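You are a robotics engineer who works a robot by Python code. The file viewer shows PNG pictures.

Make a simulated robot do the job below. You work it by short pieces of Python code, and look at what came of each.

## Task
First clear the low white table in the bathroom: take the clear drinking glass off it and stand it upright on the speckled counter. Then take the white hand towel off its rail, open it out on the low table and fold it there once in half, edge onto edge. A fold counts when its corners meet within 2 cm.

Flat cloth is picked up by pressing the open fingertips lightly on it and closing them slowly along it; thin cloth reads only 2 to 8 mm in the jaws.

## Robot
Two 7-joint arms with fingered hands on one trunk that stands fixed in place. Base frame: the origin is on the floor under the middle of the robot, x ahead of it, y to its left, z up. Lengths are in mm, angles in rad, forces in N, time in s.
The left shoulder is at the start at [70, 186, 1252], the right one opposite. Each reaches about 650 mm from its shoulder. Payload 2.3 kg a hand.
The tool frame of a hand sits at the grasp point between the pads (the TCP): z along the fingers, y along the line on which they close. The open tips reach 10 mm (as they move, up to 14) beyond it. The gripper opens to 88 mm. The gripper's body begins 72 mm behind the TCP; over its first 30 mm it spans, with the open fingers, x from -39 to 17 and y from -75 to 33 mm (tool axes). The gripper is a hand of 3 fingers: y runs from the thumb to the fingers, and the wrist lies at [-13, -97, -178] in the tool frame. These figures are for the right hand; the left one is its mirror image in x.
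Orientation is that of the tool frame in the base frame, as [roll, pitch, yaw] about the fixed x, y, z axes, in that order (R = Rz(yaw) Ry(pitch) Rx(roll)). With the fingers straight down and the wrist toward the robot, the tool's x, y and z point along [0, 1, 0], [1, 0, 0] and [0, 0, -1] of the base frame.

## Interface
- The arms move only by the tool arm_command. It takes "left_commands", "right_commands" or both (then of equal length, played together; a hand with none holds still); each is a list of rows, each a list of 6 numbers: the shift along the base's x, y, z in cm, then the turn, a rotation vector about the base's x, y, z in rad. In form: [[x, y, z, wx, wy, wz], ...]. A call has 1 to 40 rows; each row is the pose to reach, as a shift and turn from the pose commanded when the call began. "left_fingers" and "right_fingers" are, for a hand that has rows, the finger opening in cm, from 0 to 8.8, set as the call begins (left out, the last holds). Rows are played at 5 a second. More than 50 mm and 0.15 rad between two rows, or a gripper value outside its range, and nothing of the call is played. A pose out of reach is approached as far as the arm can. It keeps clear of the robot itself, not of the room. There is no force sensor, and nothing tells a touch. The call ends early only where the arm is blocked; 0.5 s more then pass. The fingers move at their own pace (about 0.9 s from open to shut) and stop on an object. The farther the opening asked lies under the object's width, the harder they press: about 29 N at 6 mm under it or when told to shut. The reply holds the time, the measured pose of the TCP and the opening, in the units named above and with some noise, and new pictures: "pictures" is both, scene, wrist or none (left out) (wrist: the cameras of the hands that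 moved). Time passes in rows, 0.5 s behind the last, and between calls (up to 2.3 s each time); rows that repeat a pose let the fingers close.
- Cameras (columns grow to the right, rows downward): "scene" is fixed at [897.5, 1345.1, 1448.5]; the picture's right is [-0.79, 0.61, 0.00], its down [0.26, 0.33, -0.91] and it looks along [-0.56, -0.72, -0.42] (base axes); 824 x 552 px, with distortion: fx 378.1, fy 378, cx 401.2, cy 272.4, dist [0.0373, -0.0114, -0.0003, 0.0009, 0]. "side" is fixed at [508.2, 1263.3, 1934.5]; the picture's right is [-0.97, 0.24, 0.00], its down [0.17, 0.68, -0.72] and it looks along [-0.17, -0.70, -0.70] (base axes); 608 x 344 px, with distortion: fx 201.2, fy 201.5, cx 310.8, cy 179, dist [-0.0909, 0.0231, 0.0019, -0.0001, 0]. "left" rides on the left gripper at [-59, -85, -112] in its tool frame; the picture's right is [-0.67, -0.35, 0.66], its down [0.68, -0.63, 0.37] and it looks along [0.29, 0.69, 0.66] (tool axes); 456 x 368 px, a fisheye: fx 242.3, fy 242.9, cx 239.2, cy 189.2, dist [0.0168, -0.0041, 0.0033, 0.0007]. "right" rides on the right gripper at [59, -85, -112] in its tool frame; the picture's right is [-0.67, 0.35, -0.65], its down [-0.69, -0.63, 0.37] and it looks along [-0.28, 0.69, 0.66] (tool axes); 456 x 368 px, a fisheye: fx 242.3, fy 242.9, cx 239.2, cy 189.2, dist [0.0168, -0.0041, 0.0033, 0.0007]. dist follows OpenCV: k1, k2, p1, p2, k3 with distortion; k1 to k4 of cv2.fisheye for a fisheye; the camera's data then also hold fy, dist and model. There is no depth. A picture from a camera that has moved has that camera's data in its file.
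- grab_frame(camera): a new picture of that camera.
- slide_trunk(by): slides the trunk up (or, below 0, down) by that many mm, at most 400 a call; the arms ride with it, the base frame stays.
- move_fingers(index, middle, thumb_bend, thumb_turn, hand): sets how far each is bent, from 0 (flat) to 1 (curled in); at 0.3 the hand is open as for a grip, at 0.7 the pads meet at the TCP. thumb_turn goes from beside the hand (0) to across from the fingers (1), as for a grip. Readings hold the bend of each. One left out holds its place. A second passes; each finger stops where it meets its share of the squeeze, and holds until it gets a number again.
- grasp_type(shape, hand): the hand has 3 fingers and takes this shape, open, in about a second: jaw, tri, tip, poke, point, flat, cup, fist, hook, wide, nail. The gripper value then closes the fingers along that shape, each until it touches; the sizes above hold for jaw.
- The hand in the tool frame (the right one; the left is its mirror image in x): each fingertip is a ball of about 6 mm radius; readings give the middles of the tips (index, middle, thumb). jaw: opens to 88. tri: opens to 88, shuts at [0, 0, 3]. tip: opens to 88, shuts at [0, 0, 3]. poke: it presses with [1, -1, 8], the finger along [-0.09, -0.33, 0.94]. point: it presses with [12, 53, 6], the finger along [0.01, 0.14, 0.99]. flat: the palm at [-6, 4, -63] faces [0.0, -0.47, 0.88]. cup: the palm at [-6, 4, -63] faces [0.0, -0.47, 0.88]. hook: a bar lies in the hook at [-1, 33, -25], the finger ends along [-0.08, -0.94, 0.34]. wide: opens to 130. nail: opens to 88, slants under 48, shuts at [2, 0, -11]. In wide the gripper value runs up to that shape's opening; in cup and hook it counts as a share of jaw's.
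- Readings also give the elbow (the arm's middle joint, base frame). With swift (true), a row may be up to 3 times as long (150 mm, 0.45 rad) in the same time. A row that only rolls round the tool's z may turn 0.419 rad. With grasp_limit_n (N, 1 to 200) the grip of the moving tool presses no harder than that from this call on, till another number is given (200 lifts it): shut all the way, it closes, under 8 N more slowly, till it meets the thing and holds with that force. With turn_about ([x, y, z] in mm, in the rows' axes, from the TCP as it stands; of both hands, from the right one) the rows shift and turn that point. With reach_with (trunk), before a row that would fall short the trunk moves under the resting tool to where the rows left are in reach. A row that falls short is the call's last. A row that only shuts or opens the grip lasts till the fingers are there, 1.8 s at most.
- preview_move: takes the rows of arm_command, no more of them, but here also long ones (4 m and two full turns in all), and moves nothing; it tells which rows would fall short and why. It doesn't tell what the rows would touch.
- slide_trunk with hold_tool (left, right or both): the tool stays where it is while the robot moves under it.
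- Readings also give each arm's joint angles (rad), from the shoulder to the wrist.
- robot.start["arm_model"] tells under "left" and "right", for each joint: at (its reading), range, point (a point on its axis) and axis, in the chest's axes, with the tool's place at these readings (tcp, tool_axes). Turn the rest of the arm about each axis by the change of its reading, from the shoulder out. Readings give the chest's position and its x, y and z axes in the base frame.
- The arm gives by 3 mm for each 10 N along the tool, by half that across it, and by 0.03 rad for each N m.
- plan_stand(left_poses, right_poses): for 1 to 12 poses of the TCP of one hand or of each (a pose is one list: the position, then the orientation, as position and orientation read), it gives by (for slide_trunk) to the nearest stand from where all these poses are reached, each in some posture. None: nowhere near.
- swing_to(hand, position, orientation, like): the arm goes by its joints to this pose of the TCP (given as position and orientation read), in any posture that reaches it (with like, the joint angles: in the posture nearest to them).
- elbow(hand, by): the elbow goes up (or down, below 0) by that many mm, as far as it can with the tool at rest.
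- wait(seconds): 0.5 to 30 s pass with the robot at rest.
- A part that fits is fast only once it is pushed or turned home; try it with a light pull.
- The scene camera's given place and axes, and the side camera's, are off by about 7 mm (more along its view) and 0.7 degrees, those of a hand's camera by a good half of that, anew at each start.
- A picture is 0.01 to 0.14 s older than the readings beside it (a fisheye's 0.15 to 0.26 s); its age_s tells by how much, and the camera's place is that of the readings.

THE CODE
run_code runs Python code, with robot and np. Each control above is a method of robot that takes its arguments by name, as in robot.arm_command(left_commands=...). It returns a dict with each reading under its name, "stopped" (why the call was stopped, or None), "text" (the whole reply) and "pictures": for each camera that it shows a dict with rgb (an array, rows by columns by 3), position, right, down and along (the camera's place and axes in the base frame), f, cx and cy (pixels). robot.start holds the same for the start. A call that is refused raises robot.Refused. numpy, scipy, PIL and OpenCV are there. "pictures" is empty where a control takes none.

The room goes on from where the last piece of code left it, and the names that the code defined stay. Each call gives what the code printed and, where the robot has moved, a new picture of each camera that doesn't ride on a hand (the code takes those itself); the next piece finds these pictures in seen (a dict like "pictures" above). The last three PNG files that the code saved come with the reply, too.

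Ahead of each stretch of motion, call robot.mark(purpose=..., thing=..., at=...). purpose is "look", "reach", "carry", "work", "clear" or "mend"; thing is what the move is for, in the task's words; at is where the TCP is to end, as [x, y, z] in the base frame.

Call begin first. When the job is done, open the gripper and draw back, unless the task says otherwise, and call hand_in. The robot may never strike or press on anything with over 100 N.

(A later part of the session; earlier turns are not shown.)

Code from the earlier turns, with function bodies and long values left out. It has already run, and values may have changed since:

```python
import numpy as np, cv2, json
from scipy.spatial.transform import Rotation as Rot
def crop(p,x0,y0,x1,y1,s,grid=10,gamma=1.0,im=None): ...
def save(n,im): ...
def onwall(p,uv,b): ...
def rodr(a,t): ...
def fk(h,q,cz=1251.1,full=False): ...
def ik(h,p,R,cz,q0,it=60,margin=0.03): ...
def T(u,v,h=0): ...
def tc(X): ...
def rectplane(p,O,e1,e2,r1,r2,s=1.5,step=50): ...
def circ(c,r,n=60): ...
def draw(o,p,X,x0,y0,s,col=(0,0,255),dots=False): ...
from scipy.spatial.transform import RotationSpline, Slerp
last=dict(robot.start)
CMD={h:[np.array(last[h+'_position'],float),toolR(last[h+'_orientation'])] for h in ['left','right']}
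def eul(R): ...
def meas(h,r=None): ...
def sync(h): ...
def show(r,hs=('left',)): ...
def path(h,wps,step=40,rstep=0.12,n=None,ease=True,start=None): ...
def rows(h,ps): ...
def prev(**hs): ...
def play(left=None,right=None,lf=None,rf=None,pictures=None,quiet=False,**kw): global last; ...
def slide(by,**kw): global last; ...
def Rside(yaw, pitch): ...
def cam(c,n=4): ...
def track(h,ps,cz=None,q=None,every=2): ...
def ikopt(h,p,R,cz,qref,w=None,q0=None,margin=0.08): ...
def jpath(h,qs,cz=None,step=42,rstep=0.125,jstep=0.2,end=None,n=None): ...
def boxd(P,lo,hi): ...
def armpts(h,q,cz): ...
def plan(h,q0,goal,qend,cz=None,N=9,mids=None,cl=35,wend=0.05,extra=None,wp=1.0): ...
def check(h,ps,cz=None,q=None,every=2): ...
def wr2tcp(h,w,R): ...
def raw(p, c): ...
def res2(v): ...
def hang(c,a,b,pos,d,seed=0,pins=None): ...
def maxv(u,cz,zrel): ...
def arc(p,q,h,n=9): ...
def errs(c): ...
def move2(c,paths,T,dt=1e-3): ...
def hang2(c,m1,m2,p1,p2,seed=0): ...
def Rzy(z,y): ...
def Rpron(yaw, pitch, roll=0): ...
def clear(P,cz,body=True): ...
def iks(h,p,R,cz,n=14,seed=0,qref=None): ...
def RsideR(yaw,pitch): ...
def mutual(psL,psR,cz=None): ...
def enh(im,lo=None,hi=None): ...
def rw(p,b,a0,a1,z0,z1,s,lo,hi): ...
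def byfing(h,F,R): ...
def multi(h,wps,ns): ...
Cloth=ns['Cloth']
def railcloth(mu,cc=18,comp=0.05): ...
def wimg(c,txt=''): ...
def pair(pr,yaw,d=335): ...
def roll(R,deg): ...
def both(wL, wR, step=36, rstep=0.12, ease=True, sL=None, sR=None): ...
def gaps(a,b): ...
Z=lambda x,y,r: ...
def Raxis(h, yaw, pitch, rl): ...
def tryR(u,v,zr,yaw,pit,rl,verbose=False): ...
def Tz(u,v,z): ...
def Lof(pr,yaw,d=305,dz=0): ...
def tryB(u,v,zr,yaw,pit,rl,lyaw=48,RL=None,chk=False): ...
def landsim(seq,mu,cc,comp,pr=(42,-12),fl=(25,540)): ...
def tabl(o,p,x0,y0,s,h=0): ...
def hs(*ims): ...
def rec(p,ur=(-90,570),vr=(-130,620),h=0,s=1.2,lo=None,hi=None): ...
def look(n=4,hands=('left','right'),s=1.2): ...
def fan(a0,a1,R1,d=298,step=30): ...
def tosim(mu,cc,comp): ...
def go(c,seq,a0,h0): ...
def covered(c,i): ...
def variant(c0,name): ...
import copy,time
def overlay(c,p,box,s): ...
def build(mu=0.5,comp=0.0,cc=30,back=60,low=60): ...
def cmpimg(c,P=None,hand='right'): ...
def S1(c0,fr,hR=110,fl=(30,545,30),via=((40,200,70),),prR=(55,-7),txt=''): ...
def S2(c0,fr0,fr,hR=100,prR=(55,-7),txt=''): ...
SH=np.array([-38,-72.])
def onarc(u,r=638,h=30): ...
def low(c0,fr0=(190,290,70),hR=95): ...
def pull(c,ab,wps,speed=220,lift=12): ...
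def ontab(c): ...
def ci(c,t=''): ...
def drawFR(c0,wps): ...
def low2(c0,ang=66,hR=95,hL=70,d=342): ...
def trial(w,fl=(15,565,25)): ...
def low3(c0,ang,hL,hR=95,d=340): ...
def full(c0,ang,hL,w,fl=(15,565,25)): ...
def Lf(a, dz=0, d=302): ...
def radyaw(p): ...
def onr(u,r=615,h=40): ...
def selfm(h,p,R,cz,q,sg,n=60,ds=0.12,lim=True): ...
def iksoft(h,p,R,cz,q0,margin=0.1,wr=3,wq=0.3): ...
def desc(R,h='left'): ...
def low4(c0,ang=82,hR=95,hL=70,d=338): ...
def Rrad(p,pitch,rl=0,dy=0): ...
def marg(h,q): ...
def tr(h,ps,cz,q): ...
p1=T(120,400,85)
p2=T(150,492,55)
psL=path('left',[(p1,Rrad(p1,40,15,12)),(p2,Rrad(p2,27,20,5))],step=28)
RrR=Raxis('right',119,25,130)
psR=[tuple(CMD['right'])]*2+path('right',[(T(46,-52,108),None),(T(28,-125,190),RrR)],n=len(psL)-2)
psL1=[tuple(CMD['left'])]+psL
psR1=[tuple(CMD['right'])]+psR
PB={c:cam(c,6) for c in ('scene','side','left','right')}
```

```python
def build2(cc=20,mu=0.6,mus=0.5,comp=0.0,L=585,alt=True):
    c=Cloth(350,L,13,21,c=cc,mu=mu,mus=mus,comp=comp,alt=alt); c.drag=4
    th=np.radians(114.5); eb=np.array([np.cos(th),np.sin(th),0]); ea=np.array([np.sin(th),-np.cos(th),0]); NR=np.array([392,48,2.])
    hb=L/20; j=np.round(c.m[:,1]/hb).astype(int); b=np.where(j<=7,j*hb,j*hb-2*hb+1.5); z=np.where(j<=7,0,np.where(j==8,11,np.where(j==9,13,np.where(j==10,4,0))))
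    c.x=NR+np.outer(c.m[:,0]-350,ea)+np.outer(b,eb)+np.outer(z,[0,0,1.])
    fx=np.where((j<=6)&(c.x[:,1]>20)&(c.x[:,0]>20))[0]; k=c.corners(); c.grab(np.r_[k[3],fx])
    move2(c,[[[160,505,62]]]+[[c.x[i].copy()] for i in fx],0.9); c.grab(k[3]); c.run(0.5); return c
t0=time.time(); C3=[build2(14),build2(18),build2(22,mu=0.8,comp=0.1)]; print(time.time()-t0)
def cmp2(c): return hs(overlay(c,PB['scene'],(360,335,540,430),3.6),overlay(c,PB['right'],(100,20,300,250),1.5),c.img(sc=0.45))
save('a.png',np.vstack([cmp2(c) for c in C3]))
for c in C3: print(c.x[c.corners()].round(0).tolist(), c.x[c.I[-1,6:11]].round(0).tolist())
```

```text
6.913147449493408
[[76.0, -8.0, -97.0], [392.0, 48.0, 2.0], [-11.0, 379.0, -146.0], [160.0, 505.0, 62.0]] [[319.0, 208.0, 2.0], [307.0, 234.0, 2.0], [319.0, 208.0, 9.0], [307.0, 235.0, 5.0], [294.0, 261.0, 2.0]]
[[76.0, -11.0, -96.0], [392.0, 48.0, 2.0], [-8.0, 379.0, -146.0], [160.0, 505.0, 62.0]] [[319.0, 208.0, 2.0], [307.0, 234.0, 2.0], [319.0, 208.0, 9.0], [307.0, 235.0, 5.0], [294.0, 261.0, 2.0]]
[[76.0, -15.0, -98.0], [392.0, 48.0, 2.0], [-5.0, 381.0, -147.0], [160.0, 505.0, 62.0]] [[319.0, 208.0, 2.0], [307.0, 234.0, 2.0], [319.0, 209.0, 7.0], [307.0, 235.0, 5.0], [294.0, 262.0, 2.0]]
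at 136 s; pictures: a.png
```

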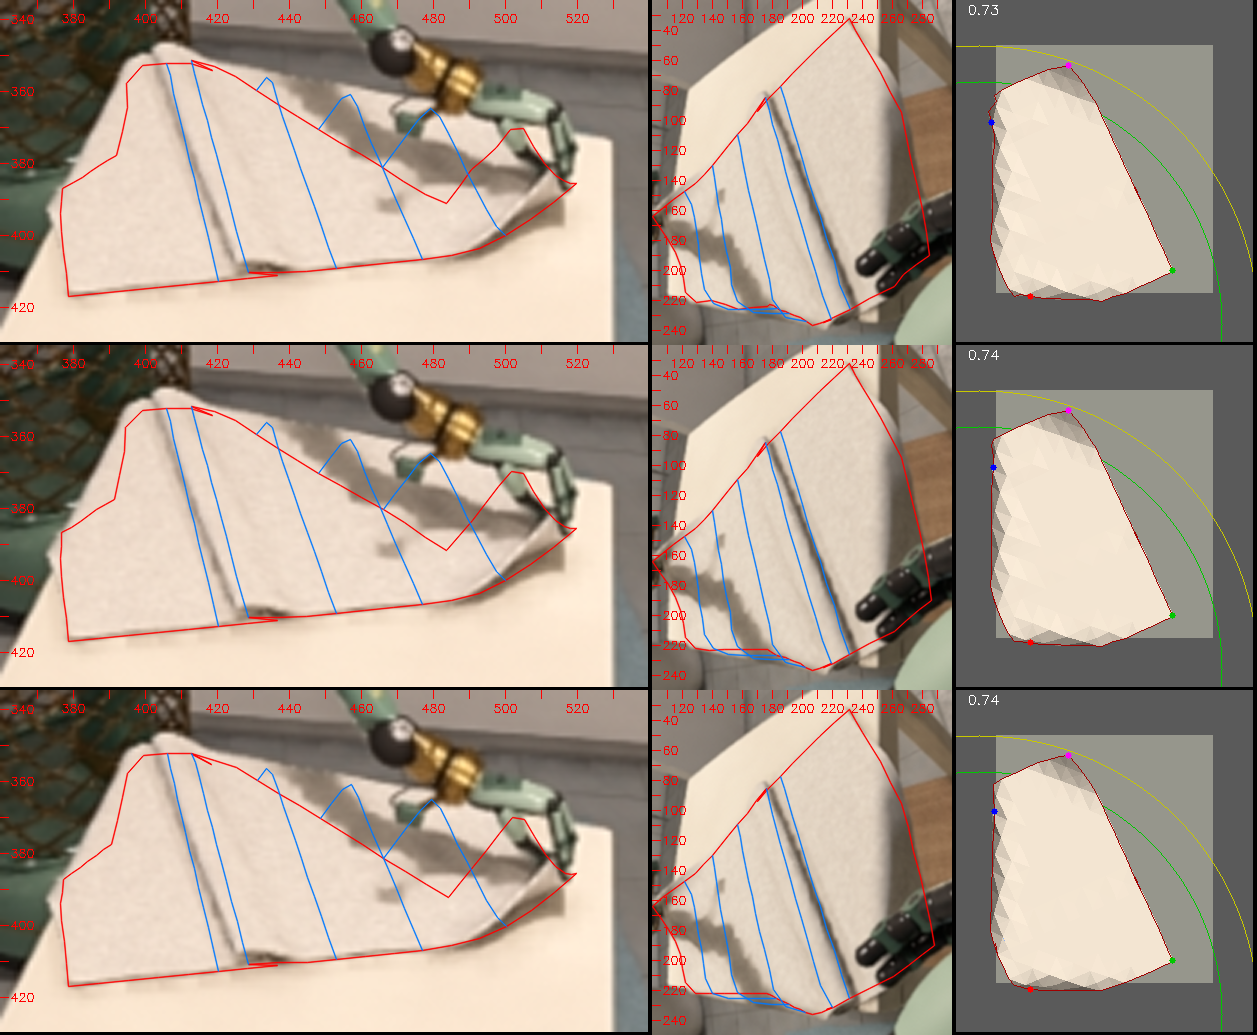

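```python
def pic(c,t=''):
    im=c.img(sc=0.36,txt=t+' %.2f'%ontab(c)); k=c.corners()
    cv2.putText(im,'R%.0f L%.0f'%(np.linalg.norm(c.x[k[1]]-c.x[k[3]]),np.linalg.norm(c.x[k[0]]-c.x[k[2]])),(4,28),0,0.42,(255,255,0),1); return im
t0=time.time(); cols=[]; OPT={}
for ic in (1,2):
  for nm,w,nx in [('A',[onarc(105,640),onarc(200,640),onarc(300,640)],((0,585),[(10,565,25)])),('B',[onarc(180,640),onarc(300,640)],((0,585),[(10,565,25)])),
                ('C',[onarc(105,640,25)],((262,440),[(275,455,12)])),('D',[onarc(175,640,25)],((262,440),[(275,455,12)]))]:
    c=drawFR(C3[ic],w); a=pic(c,nm); OPT[nm,ic,1]=copy.deepcopy(c); pull(c,*nx,speed=180); OPT[nm,ic,2]=c; cols.append(np.vstack([a,pic(c)]))
print(time.time()-t0); save('a.png',hs(*cols))
```

```text
19.41254997253418
at 136 s; pictures: a.png
```

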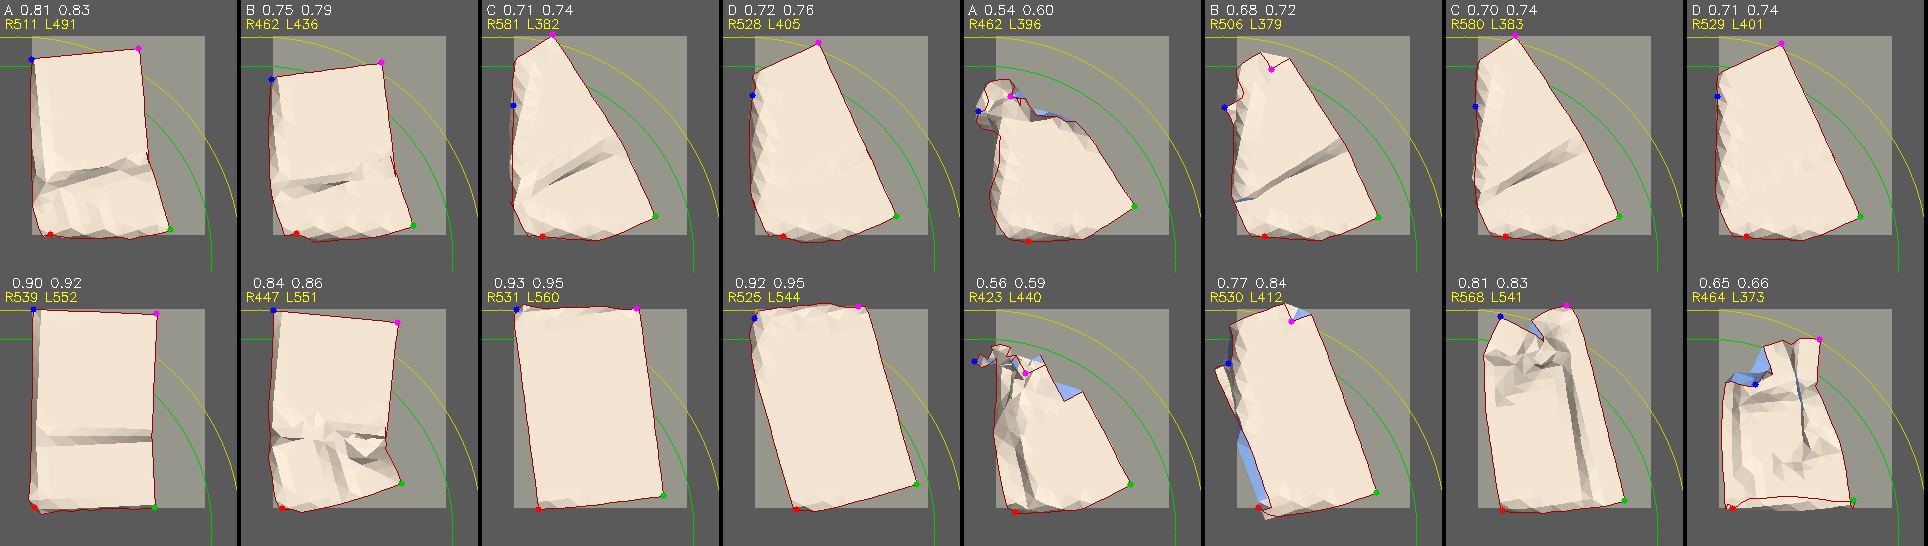

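```python
def short(c): return [int(round(6*c.L/20-np.linalg.norm(c.x[c.I[i,11]]-c.x[c.I[i,5]]))) for i in (1,6,12)]
def pic(c,t=''):
    im=c.img(sc=0.36,txt=t+' %.2f'%ontab(c)); cv2.putText(im,str(short(c)),(4,28),0,0.42,(255,255,0),1); return im
print({k:short(v) for k,v in OPT.items() if k[1]==1})
t0=time.time()
C3=[C3[1],build2(24,mu=0.8,mus=0.5),build2(20,mu=0.45,mus=0.6,alt=False)]
REL=[[drawFR(c,[w]) for c in C3] for w in ([168,512,30],onarc(110,632,25))]
cols=[]
for rel in REL:
  for c0 in rel:
    col=[pic(c0)]
    for ab,tg in [((262,440),(270,450)),((175,470),(185,470)),((175,380),(200,400))]:
        c=pull(copy.deepcopy(c0),ab,[(*tg,10)],speed=150,lift=6); col.append(pic(c,'%d,%d'%ab))
    cols.append(np.vstack(col))
print(time.time()-t0); save('a.png',hs(*cols))
```

```text
{('A', 1, 1): [4, 35, 72], ('A', 1, 2): [0, 12, 28], ('B', 1, 1): [60, 89, 119], ('B', 1, 2): [7, 59, 95], ('C', 1, 1): [52, 28, 3], ('C', 1, 2): [0, 0, 0], ('D', 1, 1): [59, 58, 58], ('D', 1, 2): [0, 0, 0]}
41.7509081363678
at 136 s; pictures: a.png
```

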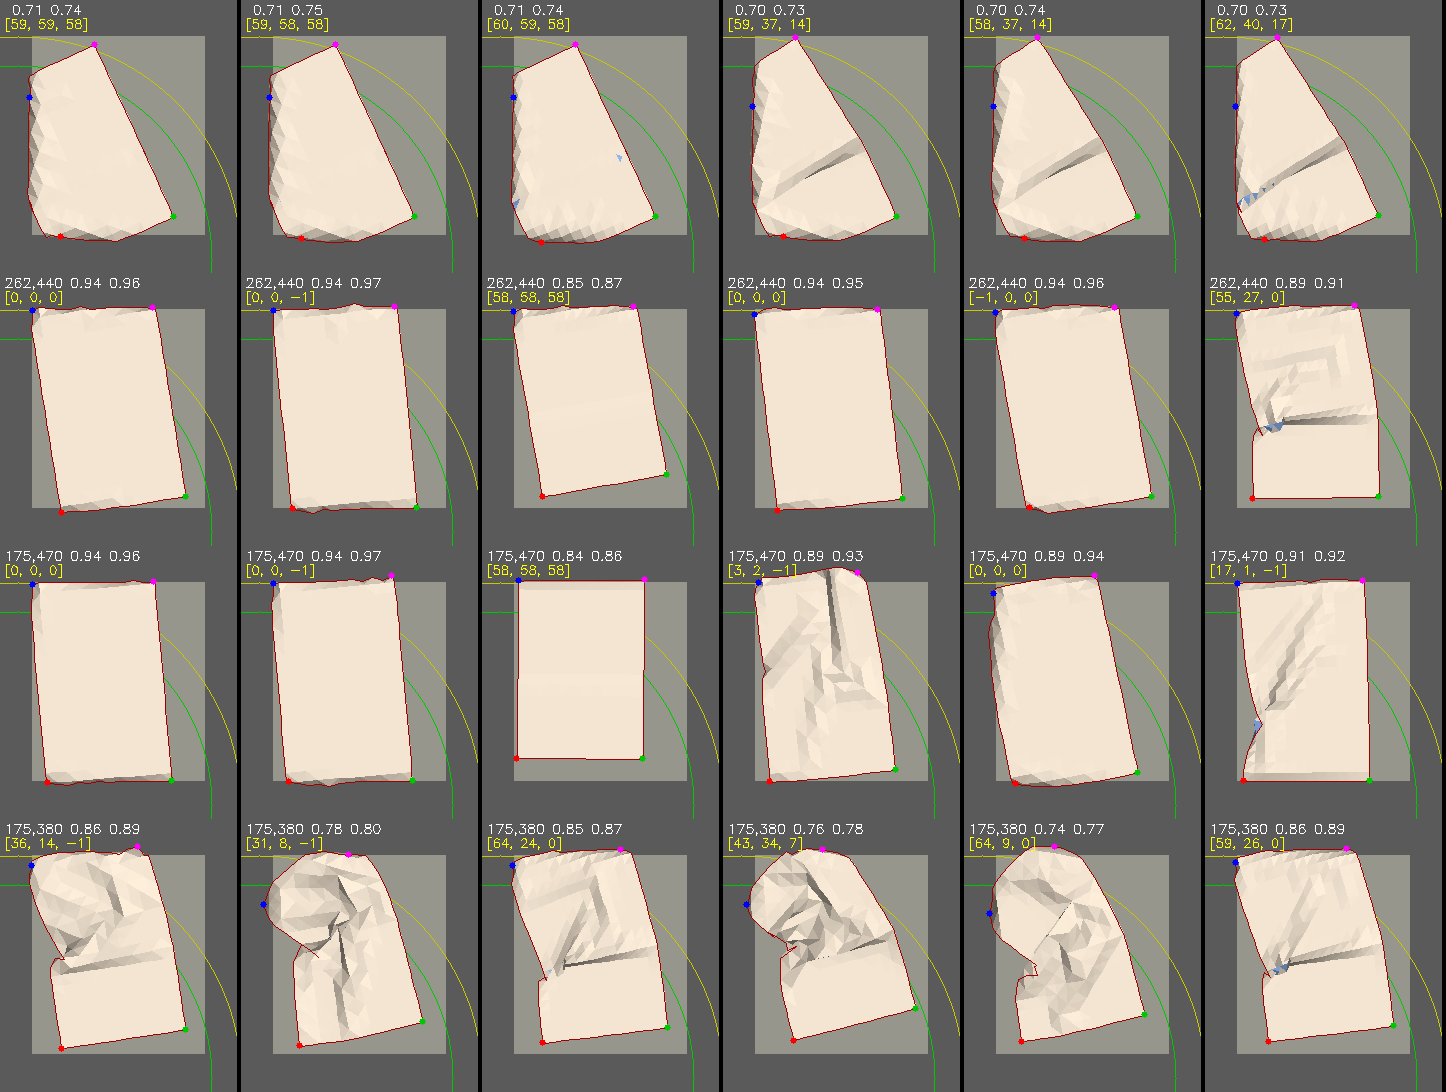

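```python
def frame(th): t=np.radians(th); return np.array([np.sin(t),-np.cos(t)]),np.array([np.cos(t),np.sin(t)])
def drag2(c0,abs_,FL,th,T_=1.3):
    c=copy.deepcopy(c0); idx=[c.near(*ab) for ab in abs_]; c.grab(idx); ea,eb=frame(th)
    G=np.array([np.r_[np.array(FL)+c.m[i,0]*ea+(c.m[i,1]-c.L)*eb,2.] for i in idx]); S=c.x[idx].copy()
    move2(c,[[g] for g in G],T_); c.drop(0.3); return c,S,G
t0=time.time(); cols=[]
for c0 in REL[0]:
  for abs_ in ([(233,468),(175,380)],[(262,468),(204,380)],[(233,468)]):
    c,S,G=drag2(c0,abs_,(-5,518),102); cols.append(pic(c,str(len(abs_)))); 
    print(S[:,:2].round().tolist(),G[:,:2].round().tolist(),np.linalg.norm(G[:,:2]-SH,axis=1).round(),c.x[c.corners()].round().tolist())
print(time.time()-t0); save('a.png',np.vstack([hs(*cols[i*3:i*3+3]) for i in range(3)]))
```

```text
[[115.0, 372.0], [99.0, 268.0]] [[248.0, 452.0], [209.0, 354.0]] [597. 492.] [[77.0, -9.0, -39.0], [420.0, 2.0, -0.0], [-2.0, 521.0, -8.0], [335.0, 550.0, -41.0]]
[[141.0, 384.0], [125.0, 280.0]] [[276.0, 458.0], [237.0, 360.0]] [616. 512.] [[106.0, -12.0, -18.0], [448.0, 54.0, 2.0], [-3.0, 520.0, -7.0], [332.0, 551.0, -47.0]]
[[115.0, 372.0]] [[248.0, 452.0]] [597.] [[55.0, -6.0, -41.0], [400.0, -2.0, -15.0], [6.0, 549.0, -4.0], [354.0, 552.0, -30.0]]
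[[115.0, 372.0], [99.0, 268.0]] [[248.0, 452.0], [209.0, 354.0]] [597. 492.] [[73.0, -7.0, -63.0], [414.0, -2.0, -9.0], [-7.0, 504.0, -38.0], [304.0, 554.0, -34.0]]
[[141.0, 384.0], [125.0, 280.0]] [[276.0, 458.0], [237.0, 360.0]] [616. 512.] [[78.0, -10.0, -65.0], [420.0, 4.0, 1.0], [-12.0, 504.0, -40.0], [299.0, 551.0, -35.0]]
[[115.0, 372.0]] [[248.0, 452.0]] [597.] [[50.0, -7.0, -51.0], [396.0, -2.0, -18.0], [-5.0, 538.0, -13.0], [339.0, 558.0, -24.0]]
[[114.0, 372.0], [98.0, 267.0]] [[248.0, 452.0], [209.0, 354.0]] [597. 492.] [[101.0, 4.0, 1.0], [444.0, 73.0, 2.0], [-2.0, 519.0, -9.0], [337.0, 566.0, -41.0]]
[[141.0, 384.0], [125.0, 280.0]] [[276.0, 458.0], [237.0, 360.0]] [616. 512.] [[101.0, 4.0, 1.0], [444.0, 74.0, 2.0], [-2.0, 518.0, -9.0], [337.0, 566.0, -41.0]]
[[114.0, 372.0]] [[248.0, 452.0]] [597.] [[36.0, 30.0, 2.0], [386.0, 49.0, 2.0], [9.0, 550.0, -16.0], [358.0, 555.0, -27.0]]
17.583353519439697
at 136 s; pictures: a.png
```

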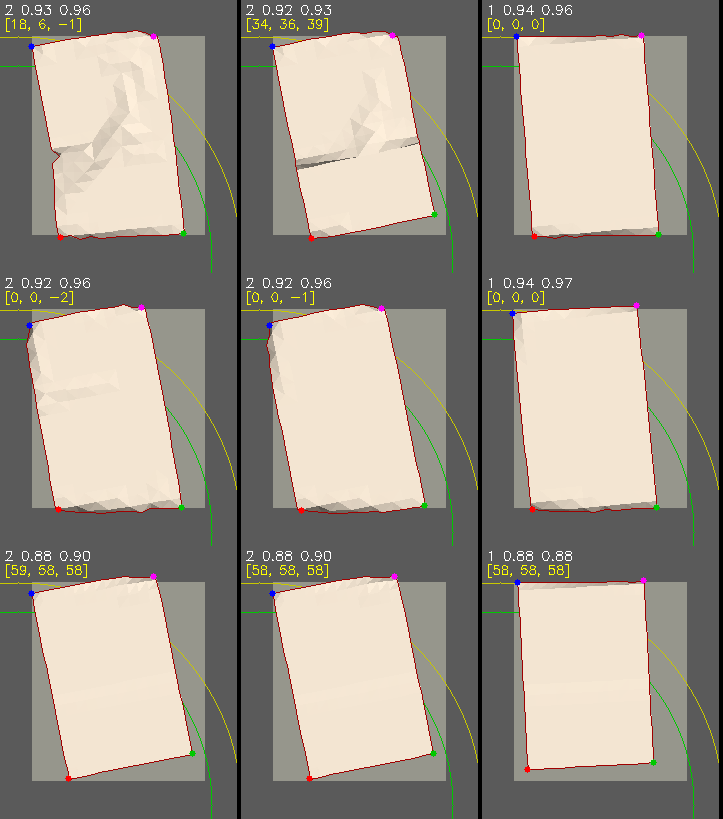

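```python
t0=time.time(); cols=[]
for c0 in REL[0]:
  for ab,w in (((262,440),[(150,415),(205,435),(275,425)]),((262,410),[(160,390),(215,410),(285,400)]),((292,410),[(185,400),(245,420),(315,405)]),((233,440),[(125,405),(180,425),(250,420)])):
    c=copy.deepcopy(c0); i=c.near(*ab); c.grab(i); s=c.x[i].copy(); move2(c,[[(*x,2) for x in w]],1.5); c.drop(0.3); cols.append(pic(c,'%d,%d'%ab))
    print(s[:2].round().tolist(),np.linalg.norm(np.array(w[-1])-SH).round(),c.x[c.corners()].round().tolist())
print(time.time()-t0); save('a.png',np.vstack([hs(*cols[i*4:i*4+4]) for i in range(3)]))
print(last['left_bend'],last['left_fingertips'],last['right_bend'])
```

```text
[154.0, 357.0] 587.0 [[66.0, -7.0, -48.0], [409.0, -0.0, -3.0], [-5.0, 540.0, -10.0], [336.0, 554.0, -37.0]]
[166.0, 331.0] 572.0 [[86.0, -5.0, -49.0], [428.0, 7.0, 2.0], [66.0, 488.0, 7.0], [342.0, 551.0, -43.0]]
[192.0, 343.0] 593.0 [[83.0, -4.0, -45.0], [424.0, 6.0, 2.0], [3.0, 542.0, 1.0], [345.0, 550.0, -46.0]]
[127.0, 345.0] 570.0 [[55.0, -6.0, -47.0], [400.0, -2.0, -13.0], [-4.0, 542.0, -13.0], [339.0, 554.0, -32.0]]
[154.0, 358.0] 587.0 [[59.0, -10.0, -53.0], [403.0, 2.0, -0.0], [-13.0, 527.0, -31.0], [309.0, 563.0, -36.0]]
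[166.0, 331.0] 572.0 [[87.0, -13.0, -43.0], [425.0, 36.0, 2.0], [-15.0, 527.0, -48.0], [294.0, 560.0, -58.0]]
[192.0, 343.0] 593.0 [[81.0, -10.0, -43.0], [423.0, 6.0, 2.0], [134.0, 442.0, 6.0], [347.0, 558.0, -44.0]]
[127.0, 345.0] 570.0 [[64.0, -11.0, -44.0], [407.0, -2.0, -5.0], [64.0, 493.0, 8.0], [344.0, 555.0, -36.0]]
[153.0, 357.0] 587.0 [[45.0, -10.0, -32.0], [393.0, -2.0, -13.0], [3.0, 548.0, -13.0], [351.0, 554.0, -31.0]]
[165.0, 331.0] 572.0 [[59.0, 11.0, 2.0], [409.0, 27.0, 2.0], [-2.0, 525.0, -12.0], [338.0, 563.0, -41.0]]
[192.0, 343.0] 593.0 [[64.0, 8.0, 2.0], [414.0, 26.0, 2.0], [-2.0, 522.0, -10.0], [338.0, 565.0, -40.0]]
[126.0, 345.0] 570.0 [[48.0, -14.0, -19.0], [396.0, 20.0, 2.0], [13.0, 550.0, -21.0], [363.0, 550.0, -25.0]]
21.66493535041809
[0.68, 0.72, 0.7, 1.0] [[-6.1, 3.4, 4.2], [8.7, -0.8, 3.1], [0.0, -2.0, 2.6]] [0.5, 0.5, 0.49, 1.0]
at 136 s; pictures: a.png
```

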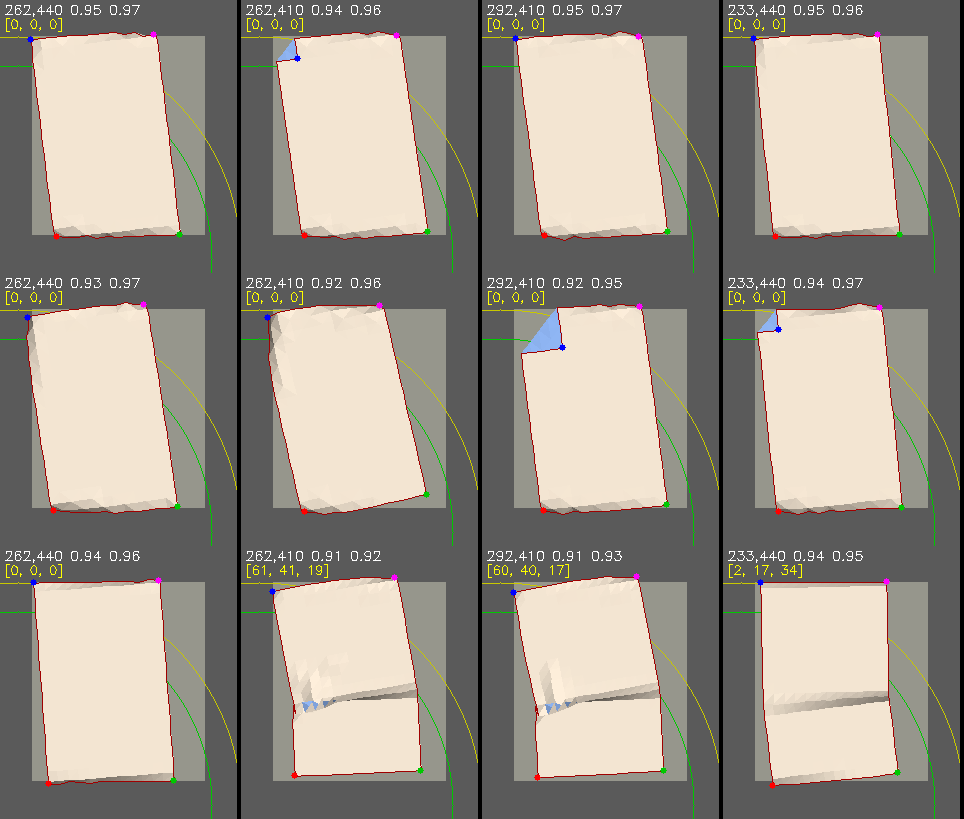

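```python
FT=np.array([2,49.5,2.5])   # mean of the two open fingertips, left hand
def tippose(u,v,h,yaw=None,tilt=-4,dy=0):
    x=T(u,v,h); yw=(radyaw(x) if yaw is None else yaw)+dy; R=Rpron(yw,90-tilt,0); return (x-R@FT,R)
cz=last['chest position'][2]; p0=CMD['left'][0]
for dy in (0,12,24):
    Pc=tippose(152,355,24,dy=dy); sl=Slerp([0,1],Rot.from_matrix([CMD['left'][1],Pc[1]]))
    psU=path('left',[(p0+[0,0,38],sl(0.08).as_matrix()),((p0+Pc[0])/2+[0,0,62],sl(0.6).as_matrix()),(Pc[0]+[0,0,25],Pc[1]),Pc],step=32)
    S=[tippose(152,355,8,dy=dy),tippose(150,412,8,dy=dy),tippose(205,428,8,tilt=-3,dy=dy*.7),tippose(265,408,8,tilt=-2,dy=dy*.4)]
    psS=path('left',S,step=20,start=Pc)
    print('== dy',dy,len(psU),len(psS)); q1=track('left',psU,every=4); track('left',psS,q=q1,every=4); r=robot.preview_move(left_commands=rows('left',psU+psS)); print(r['text'][:220])
```

```text
== dy 0 11 11
1 [-96. 758. 518.] [1.57, 2.11, 0.92, 0.74, -2.62, -0.53, 2.05] e 0 0.00 elb [-31. 392. 689.] wr [-32. 590. 613.] d 427
5 [-59. 693. 552.] [1.01, 2.38, 1.31, 1.25, -1.9, -0.53, 1.39] e 0 0.00 elb [-60. 360. 777.] wr [-30. 556. 699.] d 384
9 [ -6. 600. 510.] [0.94, 2.5, 1.35, 1.65, -1.71, -0.61, 1.19] e 0 0.00 elb [-70. 340. 799.] wr [ -2. 510. 692.] d 332
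11 [ -5. 598. 478.] [0.99, 2.43, 1.25, 1.61, -1.77, -0.56, 1.23] e 0 0.00 elb [-67. 352. 783.] wr [ -2. 513. 662.] d 338
1 [ -5. 598. 468.] [1.01, 2.41, 1.22, 1.6, -1.81, -0.54, 1.27] e 0 0.00 elb [-66. 355. 778.] wr [ -2. 513. 652.] d 339
5 [-33. 659. 462.] [1.26, 2.23, 1.12, 1.06, -1.43, -0.6, 0.72] e 0 0.00 elb [-51. 380. 731.] wr [-28. 573. 645.] d 403
9 [ 29. 702. 461.] [1.52, 1.94, 1.06, 0.63, -1.32, -0.69, 0.4] e 0 0.00 elb [  6. 407. 695.] wr [ 23. 612. 642.] d 433
11 [ 50. 705. 460.] [1.53, 1.89, 1.05, 0.61, -1.33, -0.69, 0.39] e 0 0.00 elb [ 17. 409. 693.] wr [ 41. 614. 641.] d 433
every row is in reach
left fingertips at the last pose, as now bent (base frame): [[57.0, 709.0, 455.0], [42.0, 703.0, 456.0], [51.0, 703.0, 457.0]]
== dy 12 11 11
1 [-96. 758. 518.] [1.57, 2.1, 0.92, 0.74, -2.62, -0.53, 2.05] e 0 0.00 elb [-30. 392. 689.] wr [-32. 591. 613.] d 427
5 [-54. 692. 552.] [1.04, 2.35, 1.36, 1.26, -1.96, -0.68, 1.5] e 0 0.00 elb [-57. 364. 773.] wr [-13. 559. 701.] d 383
9 [  3. 603. 510.] [0.97, 2.44, 1.42, 1.65, -1.8, -0.82, 1.45] e 0 0.00 elb [-64. 351. 791.] wr [ 26. 516. 692.] d 333
11 [  4. 602. 478.] [1.02, 2.37, 1.32, 1.61, -1.85, -0.76, 1.49] e 0 0.00 elb [-60. 361. 776.] wr [ 25. 519. 662.] d 339
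1 [  4. 602. 468.] [1.04, 2.35, 1.28, 1.6, -1.88, -0.74, 1.52] e 0 0.00 elb [-58. 364. 771.] wr [ 25. 519. 653.] d 340
5 [-25. 660. 462.] [1.22, 2.18, 1.16, 1.08, -1.59, -0.71, 1.07] e 0 0.00 elb [-39. 386. 733.] wr [ -3. 576. 646.] d 401
9 [ 34. 703. 461.] [1.5, 1.91, 1.07, 0.64, -1.43, -0.73, 0.6] e 0 0.00 elb [ 13. 409. 696.] wr [ 38. 613. 642.] d 432
11 [ 54. 706. 460.] [1.52, 1.87, 1.06, 0.63, -1.42, -0.72, 0.56] e 0 0.00 elb [ 22. 411. 694.] wr [ 53. 614. 641.] d 433
every row is in reach
left fingertips at the last pose, as now bent (base frame): [[61.0, 710.0, 455.0], [47.0, 703.0, 456.0], [56.0, 703.0, 457.0]]
== dy 24 11 11
1 [-96. 758. 518.] [1.57, 2.1, 0.92, 0.74, -2.62, -0.54, 2.05] e 0 0.00 elb [-30. 392. 689.] wr [-31. 591. 613.] d 427
5 [-49. 693. 552.] [1.06, 2.31, 1.41, 1.23, -1.99, -0.81, 1.58] e 0 0.00 elb [-51. 371. 767.] wr [  3. 566. 702.] d 386
9 [ 12. 608. 510.] [1.0, 2.35, 1.49, 1.58, -1.83, -1.02, 1.63] e 0 0.00 elb [-53. 364. 779.] wr [ 51. 527. 692.] d 342
11 [ 13. 607. 478.] [1.05, 2.29, 1.37, 1.54, -1.85, -0.96, 1.67] e 0 0.00 elb [-48. 373. 765.] wr [ 51. 531. 662.] d 348
1 [ 13. 607. 469.] [1.06, 2.27, 1.34, 1.54, -1.87, -0.94, 1.69] e 0 0.00 elb [-46. 375. 761.] wr [ 51. 531. 653.] d 349
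5 [-17. 662. 462.] [1.23, 2.1, 1.19, 1.02, -1.65, -0.86, 1.3] e 0 0.00 elb [-24. 394. 727.] wr [ 21. 585. 646.] d 407
9 [ 39. 704. 461.] [1.5, 1.86, 1.05, 0.61, -1.49, -0.77, 0.76] e 0 0.00 elb [ 23. 411. 695.] wr [ 52. 615. 642.] d 433
11 [ 58. 706. 460.] [1.52, 1.83, 1.05, 0.61, -1.48, -0.76, 0.7] e 0 0.00 elb [ 30. 412. 693.] wr [ 65. 615. 641.] d 434
every row is in reach
left fingertips at the last pose, as now bent (base frame): [[65.0, 711.0, 455.0], [51.0, 703.0, 456.0], [60.0, 704.0, 457.0]]
at 136 s; pictures: scene, side
```

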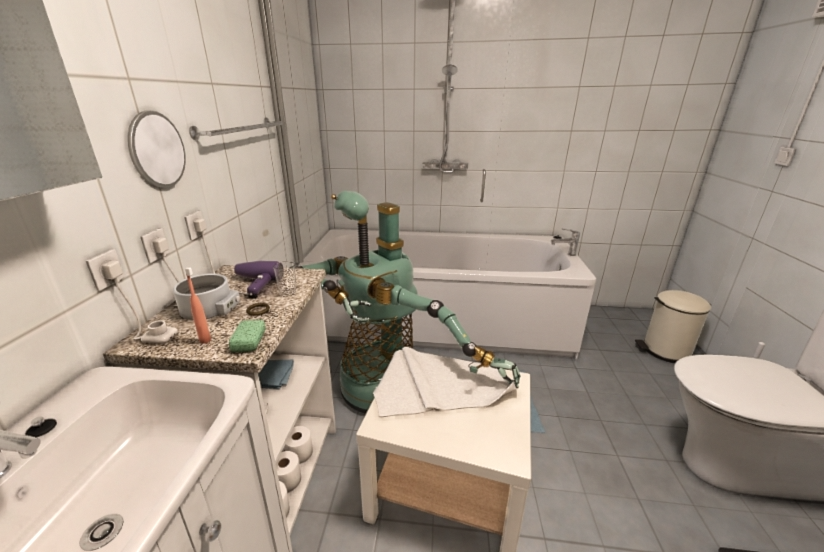

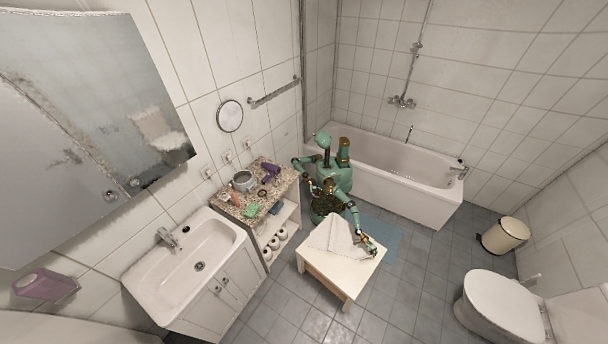

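```python
dy=12
Pc=tippose(152,355,24,dy=dy); sl=Slerp([0,1],Rot.from_matrix([CMD['left'][1],Pc[1]]))
psU=[tuple(CMD['left'])]+path('left',[(p0+[0,0,38],sl(0.08).as_matrix()),((p0+Pc[0])/2+[0,0,62],sl(0.6).as_matrix()),(Pc[0]+[0,0,25],Pc[1]),Pc],step=32)
robot.mark(purpose='reach',thing='white hand towel',at=Pc[0].round().tolist())
play(left=psU,lf=88)
def tips(h='left'):
    p,R=meas(h); return p+np.array(last[h+'_fingertips'])@R.T
print(last['left_fingertips'],last['left_bend']); print(tc(tips()).round(1).tolist())
def look2(n=5,hands=('left','right')):
    P={c:cam(c,n) for c in ('scene','side')+tuple(hands)}
    save('a.png',hs(crop(P['scene'],340,290,550,490,4.2),rec(P['scene'],s=0.8,h=3,lo=120,hi=250),rec(P['side'],s=0.8,h=3,lo=120,hi=250)))
    if hands: save('b.png',hs(*[crop(P[h],0,0,456,368,2) for h in hands]))
    return P
PB=look2()
```

```text
left p [  7.  603.3 476.2] err [ 2.7  1.6 -1.7] rot err 0.004 w 80.7 q [1.026, 2.381, 1.326, 1.621, -1.864, -0.77, 1.501] elbow [-59.1, 361.6, 775.6]
t 144.2 chest [1.1, 1.6, 702.9] stopped None
[[-4.9, 48.2, 2.8], [8.7, 50.2, 3.0], [0.2, -49.7, 1.3]] [0.31, 0.3, 0.35, 0.97]
[[161.7, 352.0, 22.1], [148.9, 356.8, 21.8], [136.0, 257.7, 30.3]]
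at 155 s; pictures: scene, side, a.png, b.png
```

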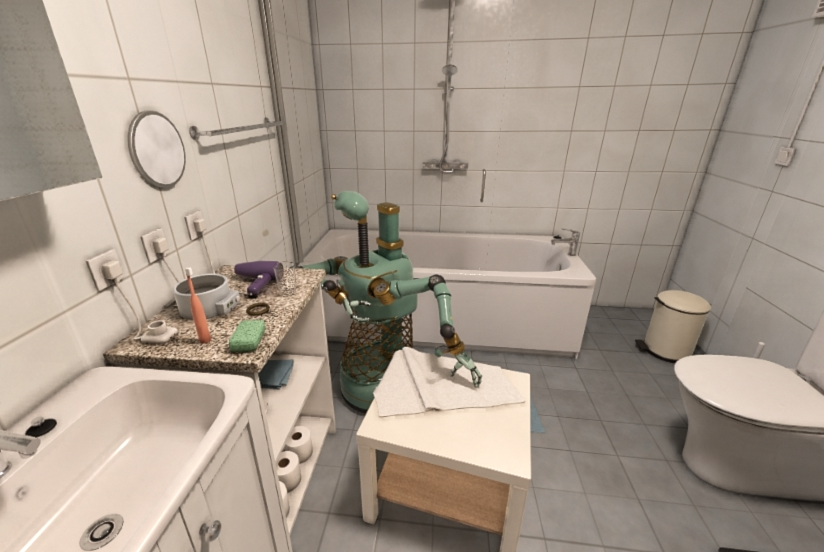

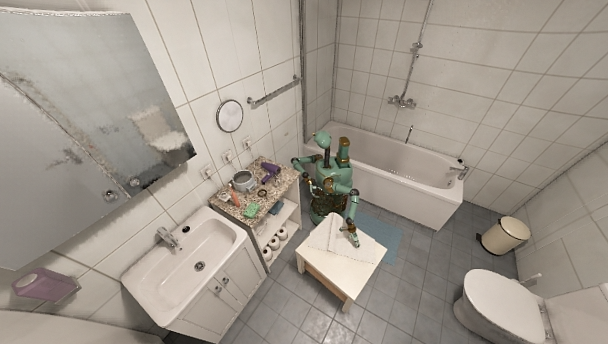

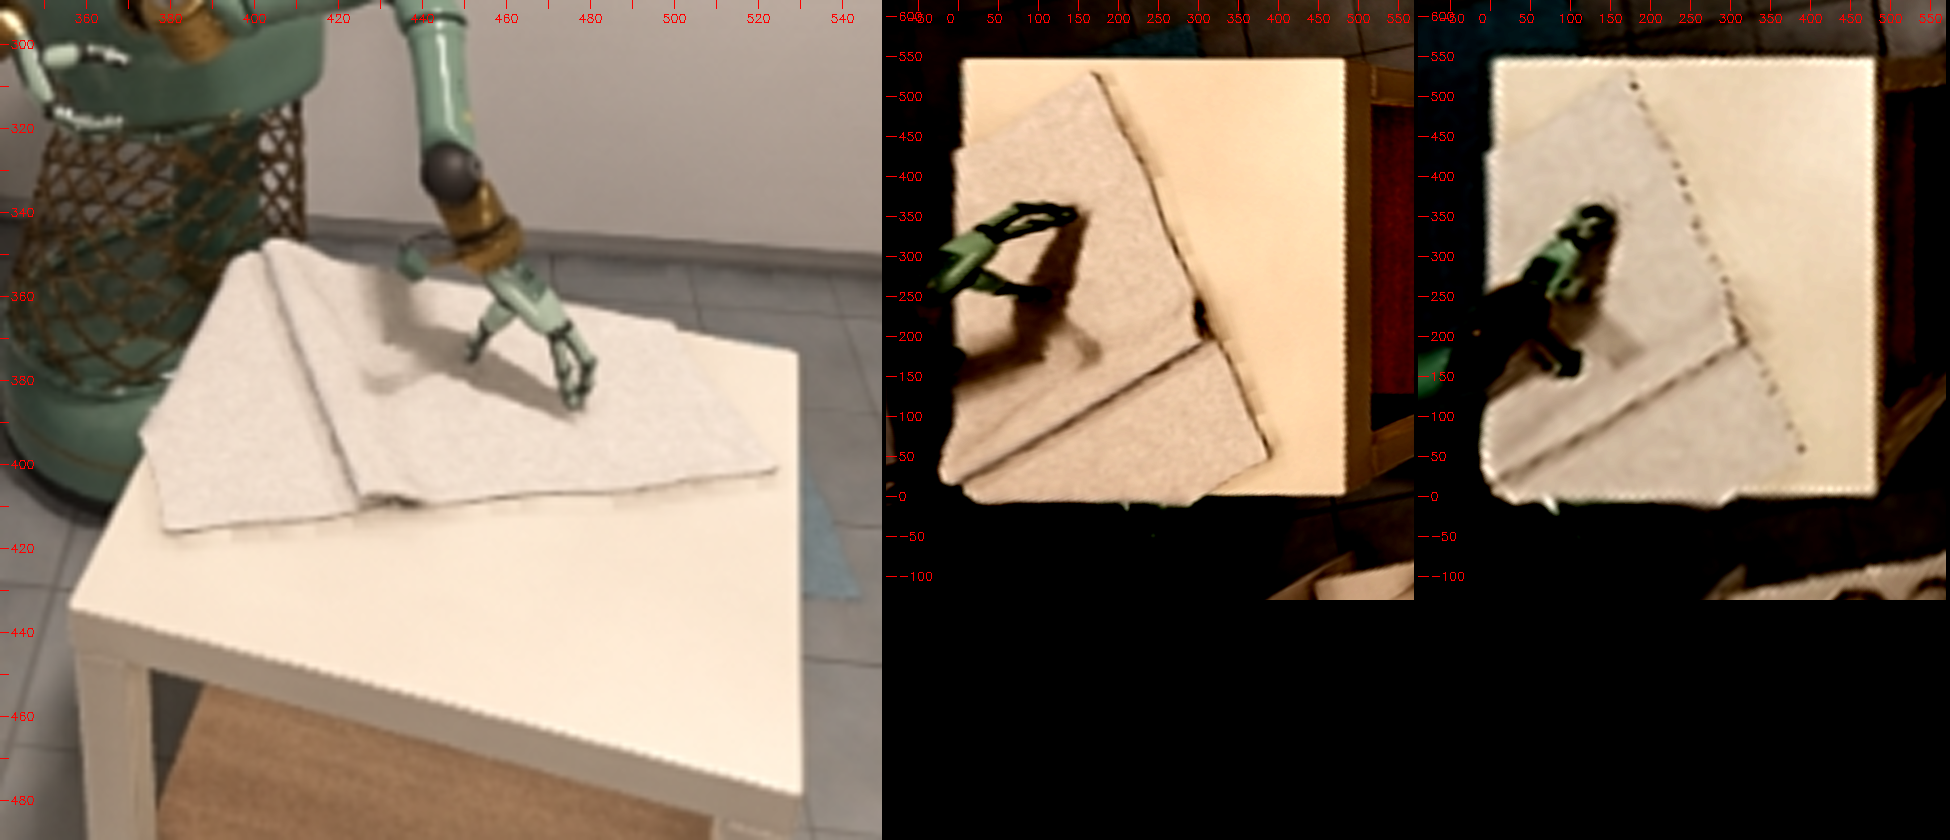

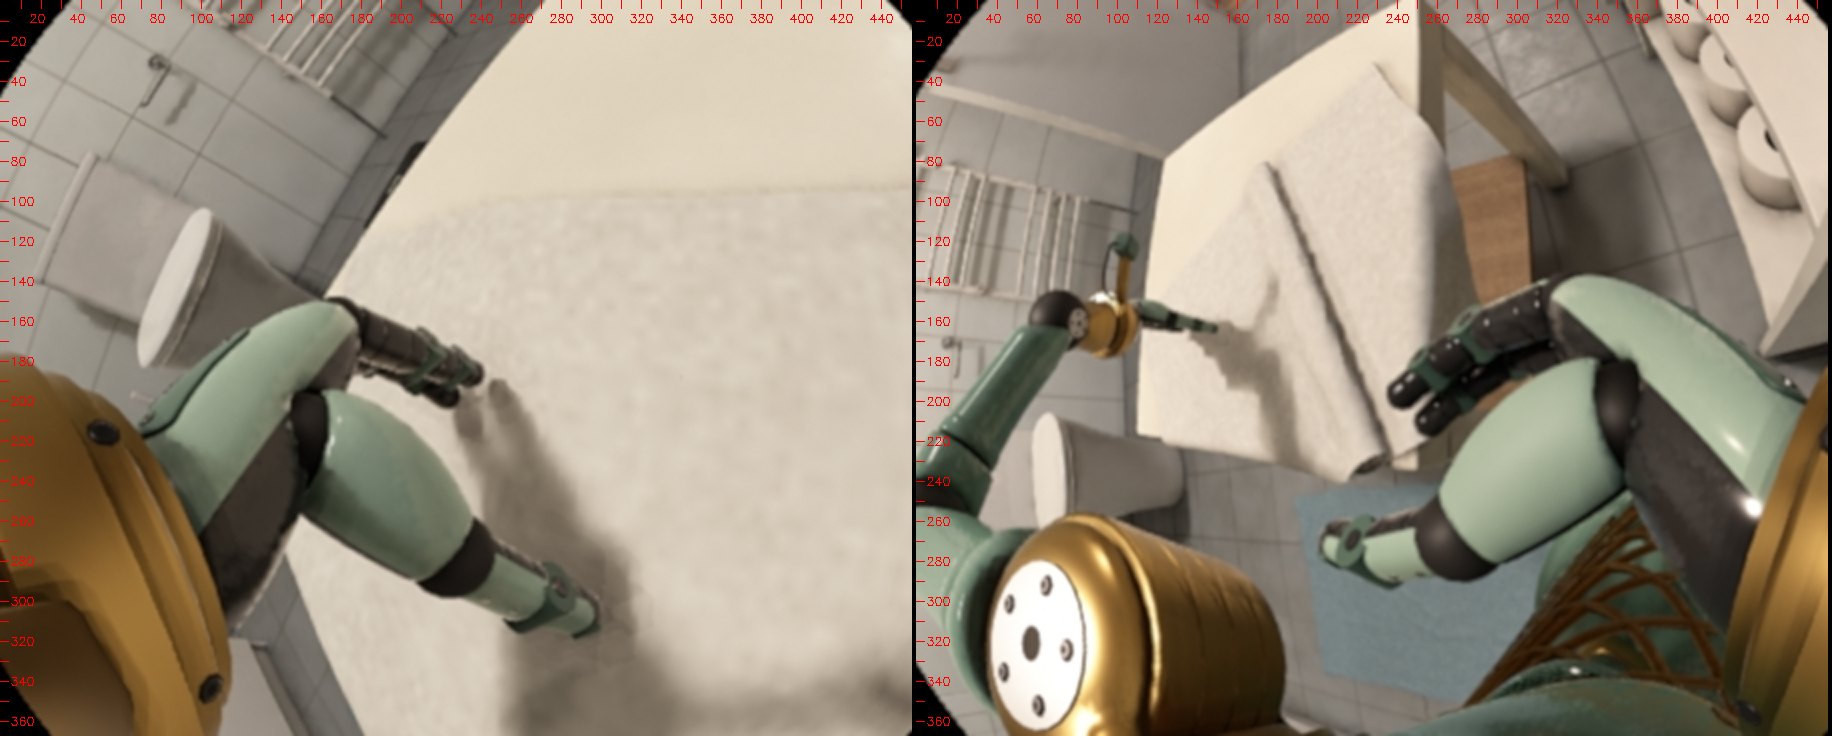

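```python
A=tippose(152,355,8.5,dy=12); B=tippose(152,412,8.5,dy=12)
ps=path('left',[A],n=2,ease=False)+path('left',[B],n=5,start=A)
robot.mark(purpose='work',thing='white hand towel',at=B[0].round().tolist())
play(left=ps)
print(last['left_fingertips'],last['left_bend']); print(tc(tips()).round(1).tolist())
PB=look2(3)
```

```text
left p [-25.3 650.4 463.9] err [0.8 0.8 1.5] rot err 0.011 w 79.3 q [1.162, 2.227, 1.194, 1.194, -1.649, -0.707, 1.199] elbow [-46.0, 380.2, 741.4]
t 157.5 chest [1.0, 0.2, 702.6] stopped None
[[-5.1, 50.8, 2.4], [8.7, 50.2, 3.0], [0.2, -49.7, 1.3]] [0.31, 0.3, 0.35, 0.97]
[[160.4, 412.4, 10.5], [146.7, 414.0, 9.9], [138.6, 314.4, 17.6]]
at 159 s; pictures: scene, side, a.png, b.png
```

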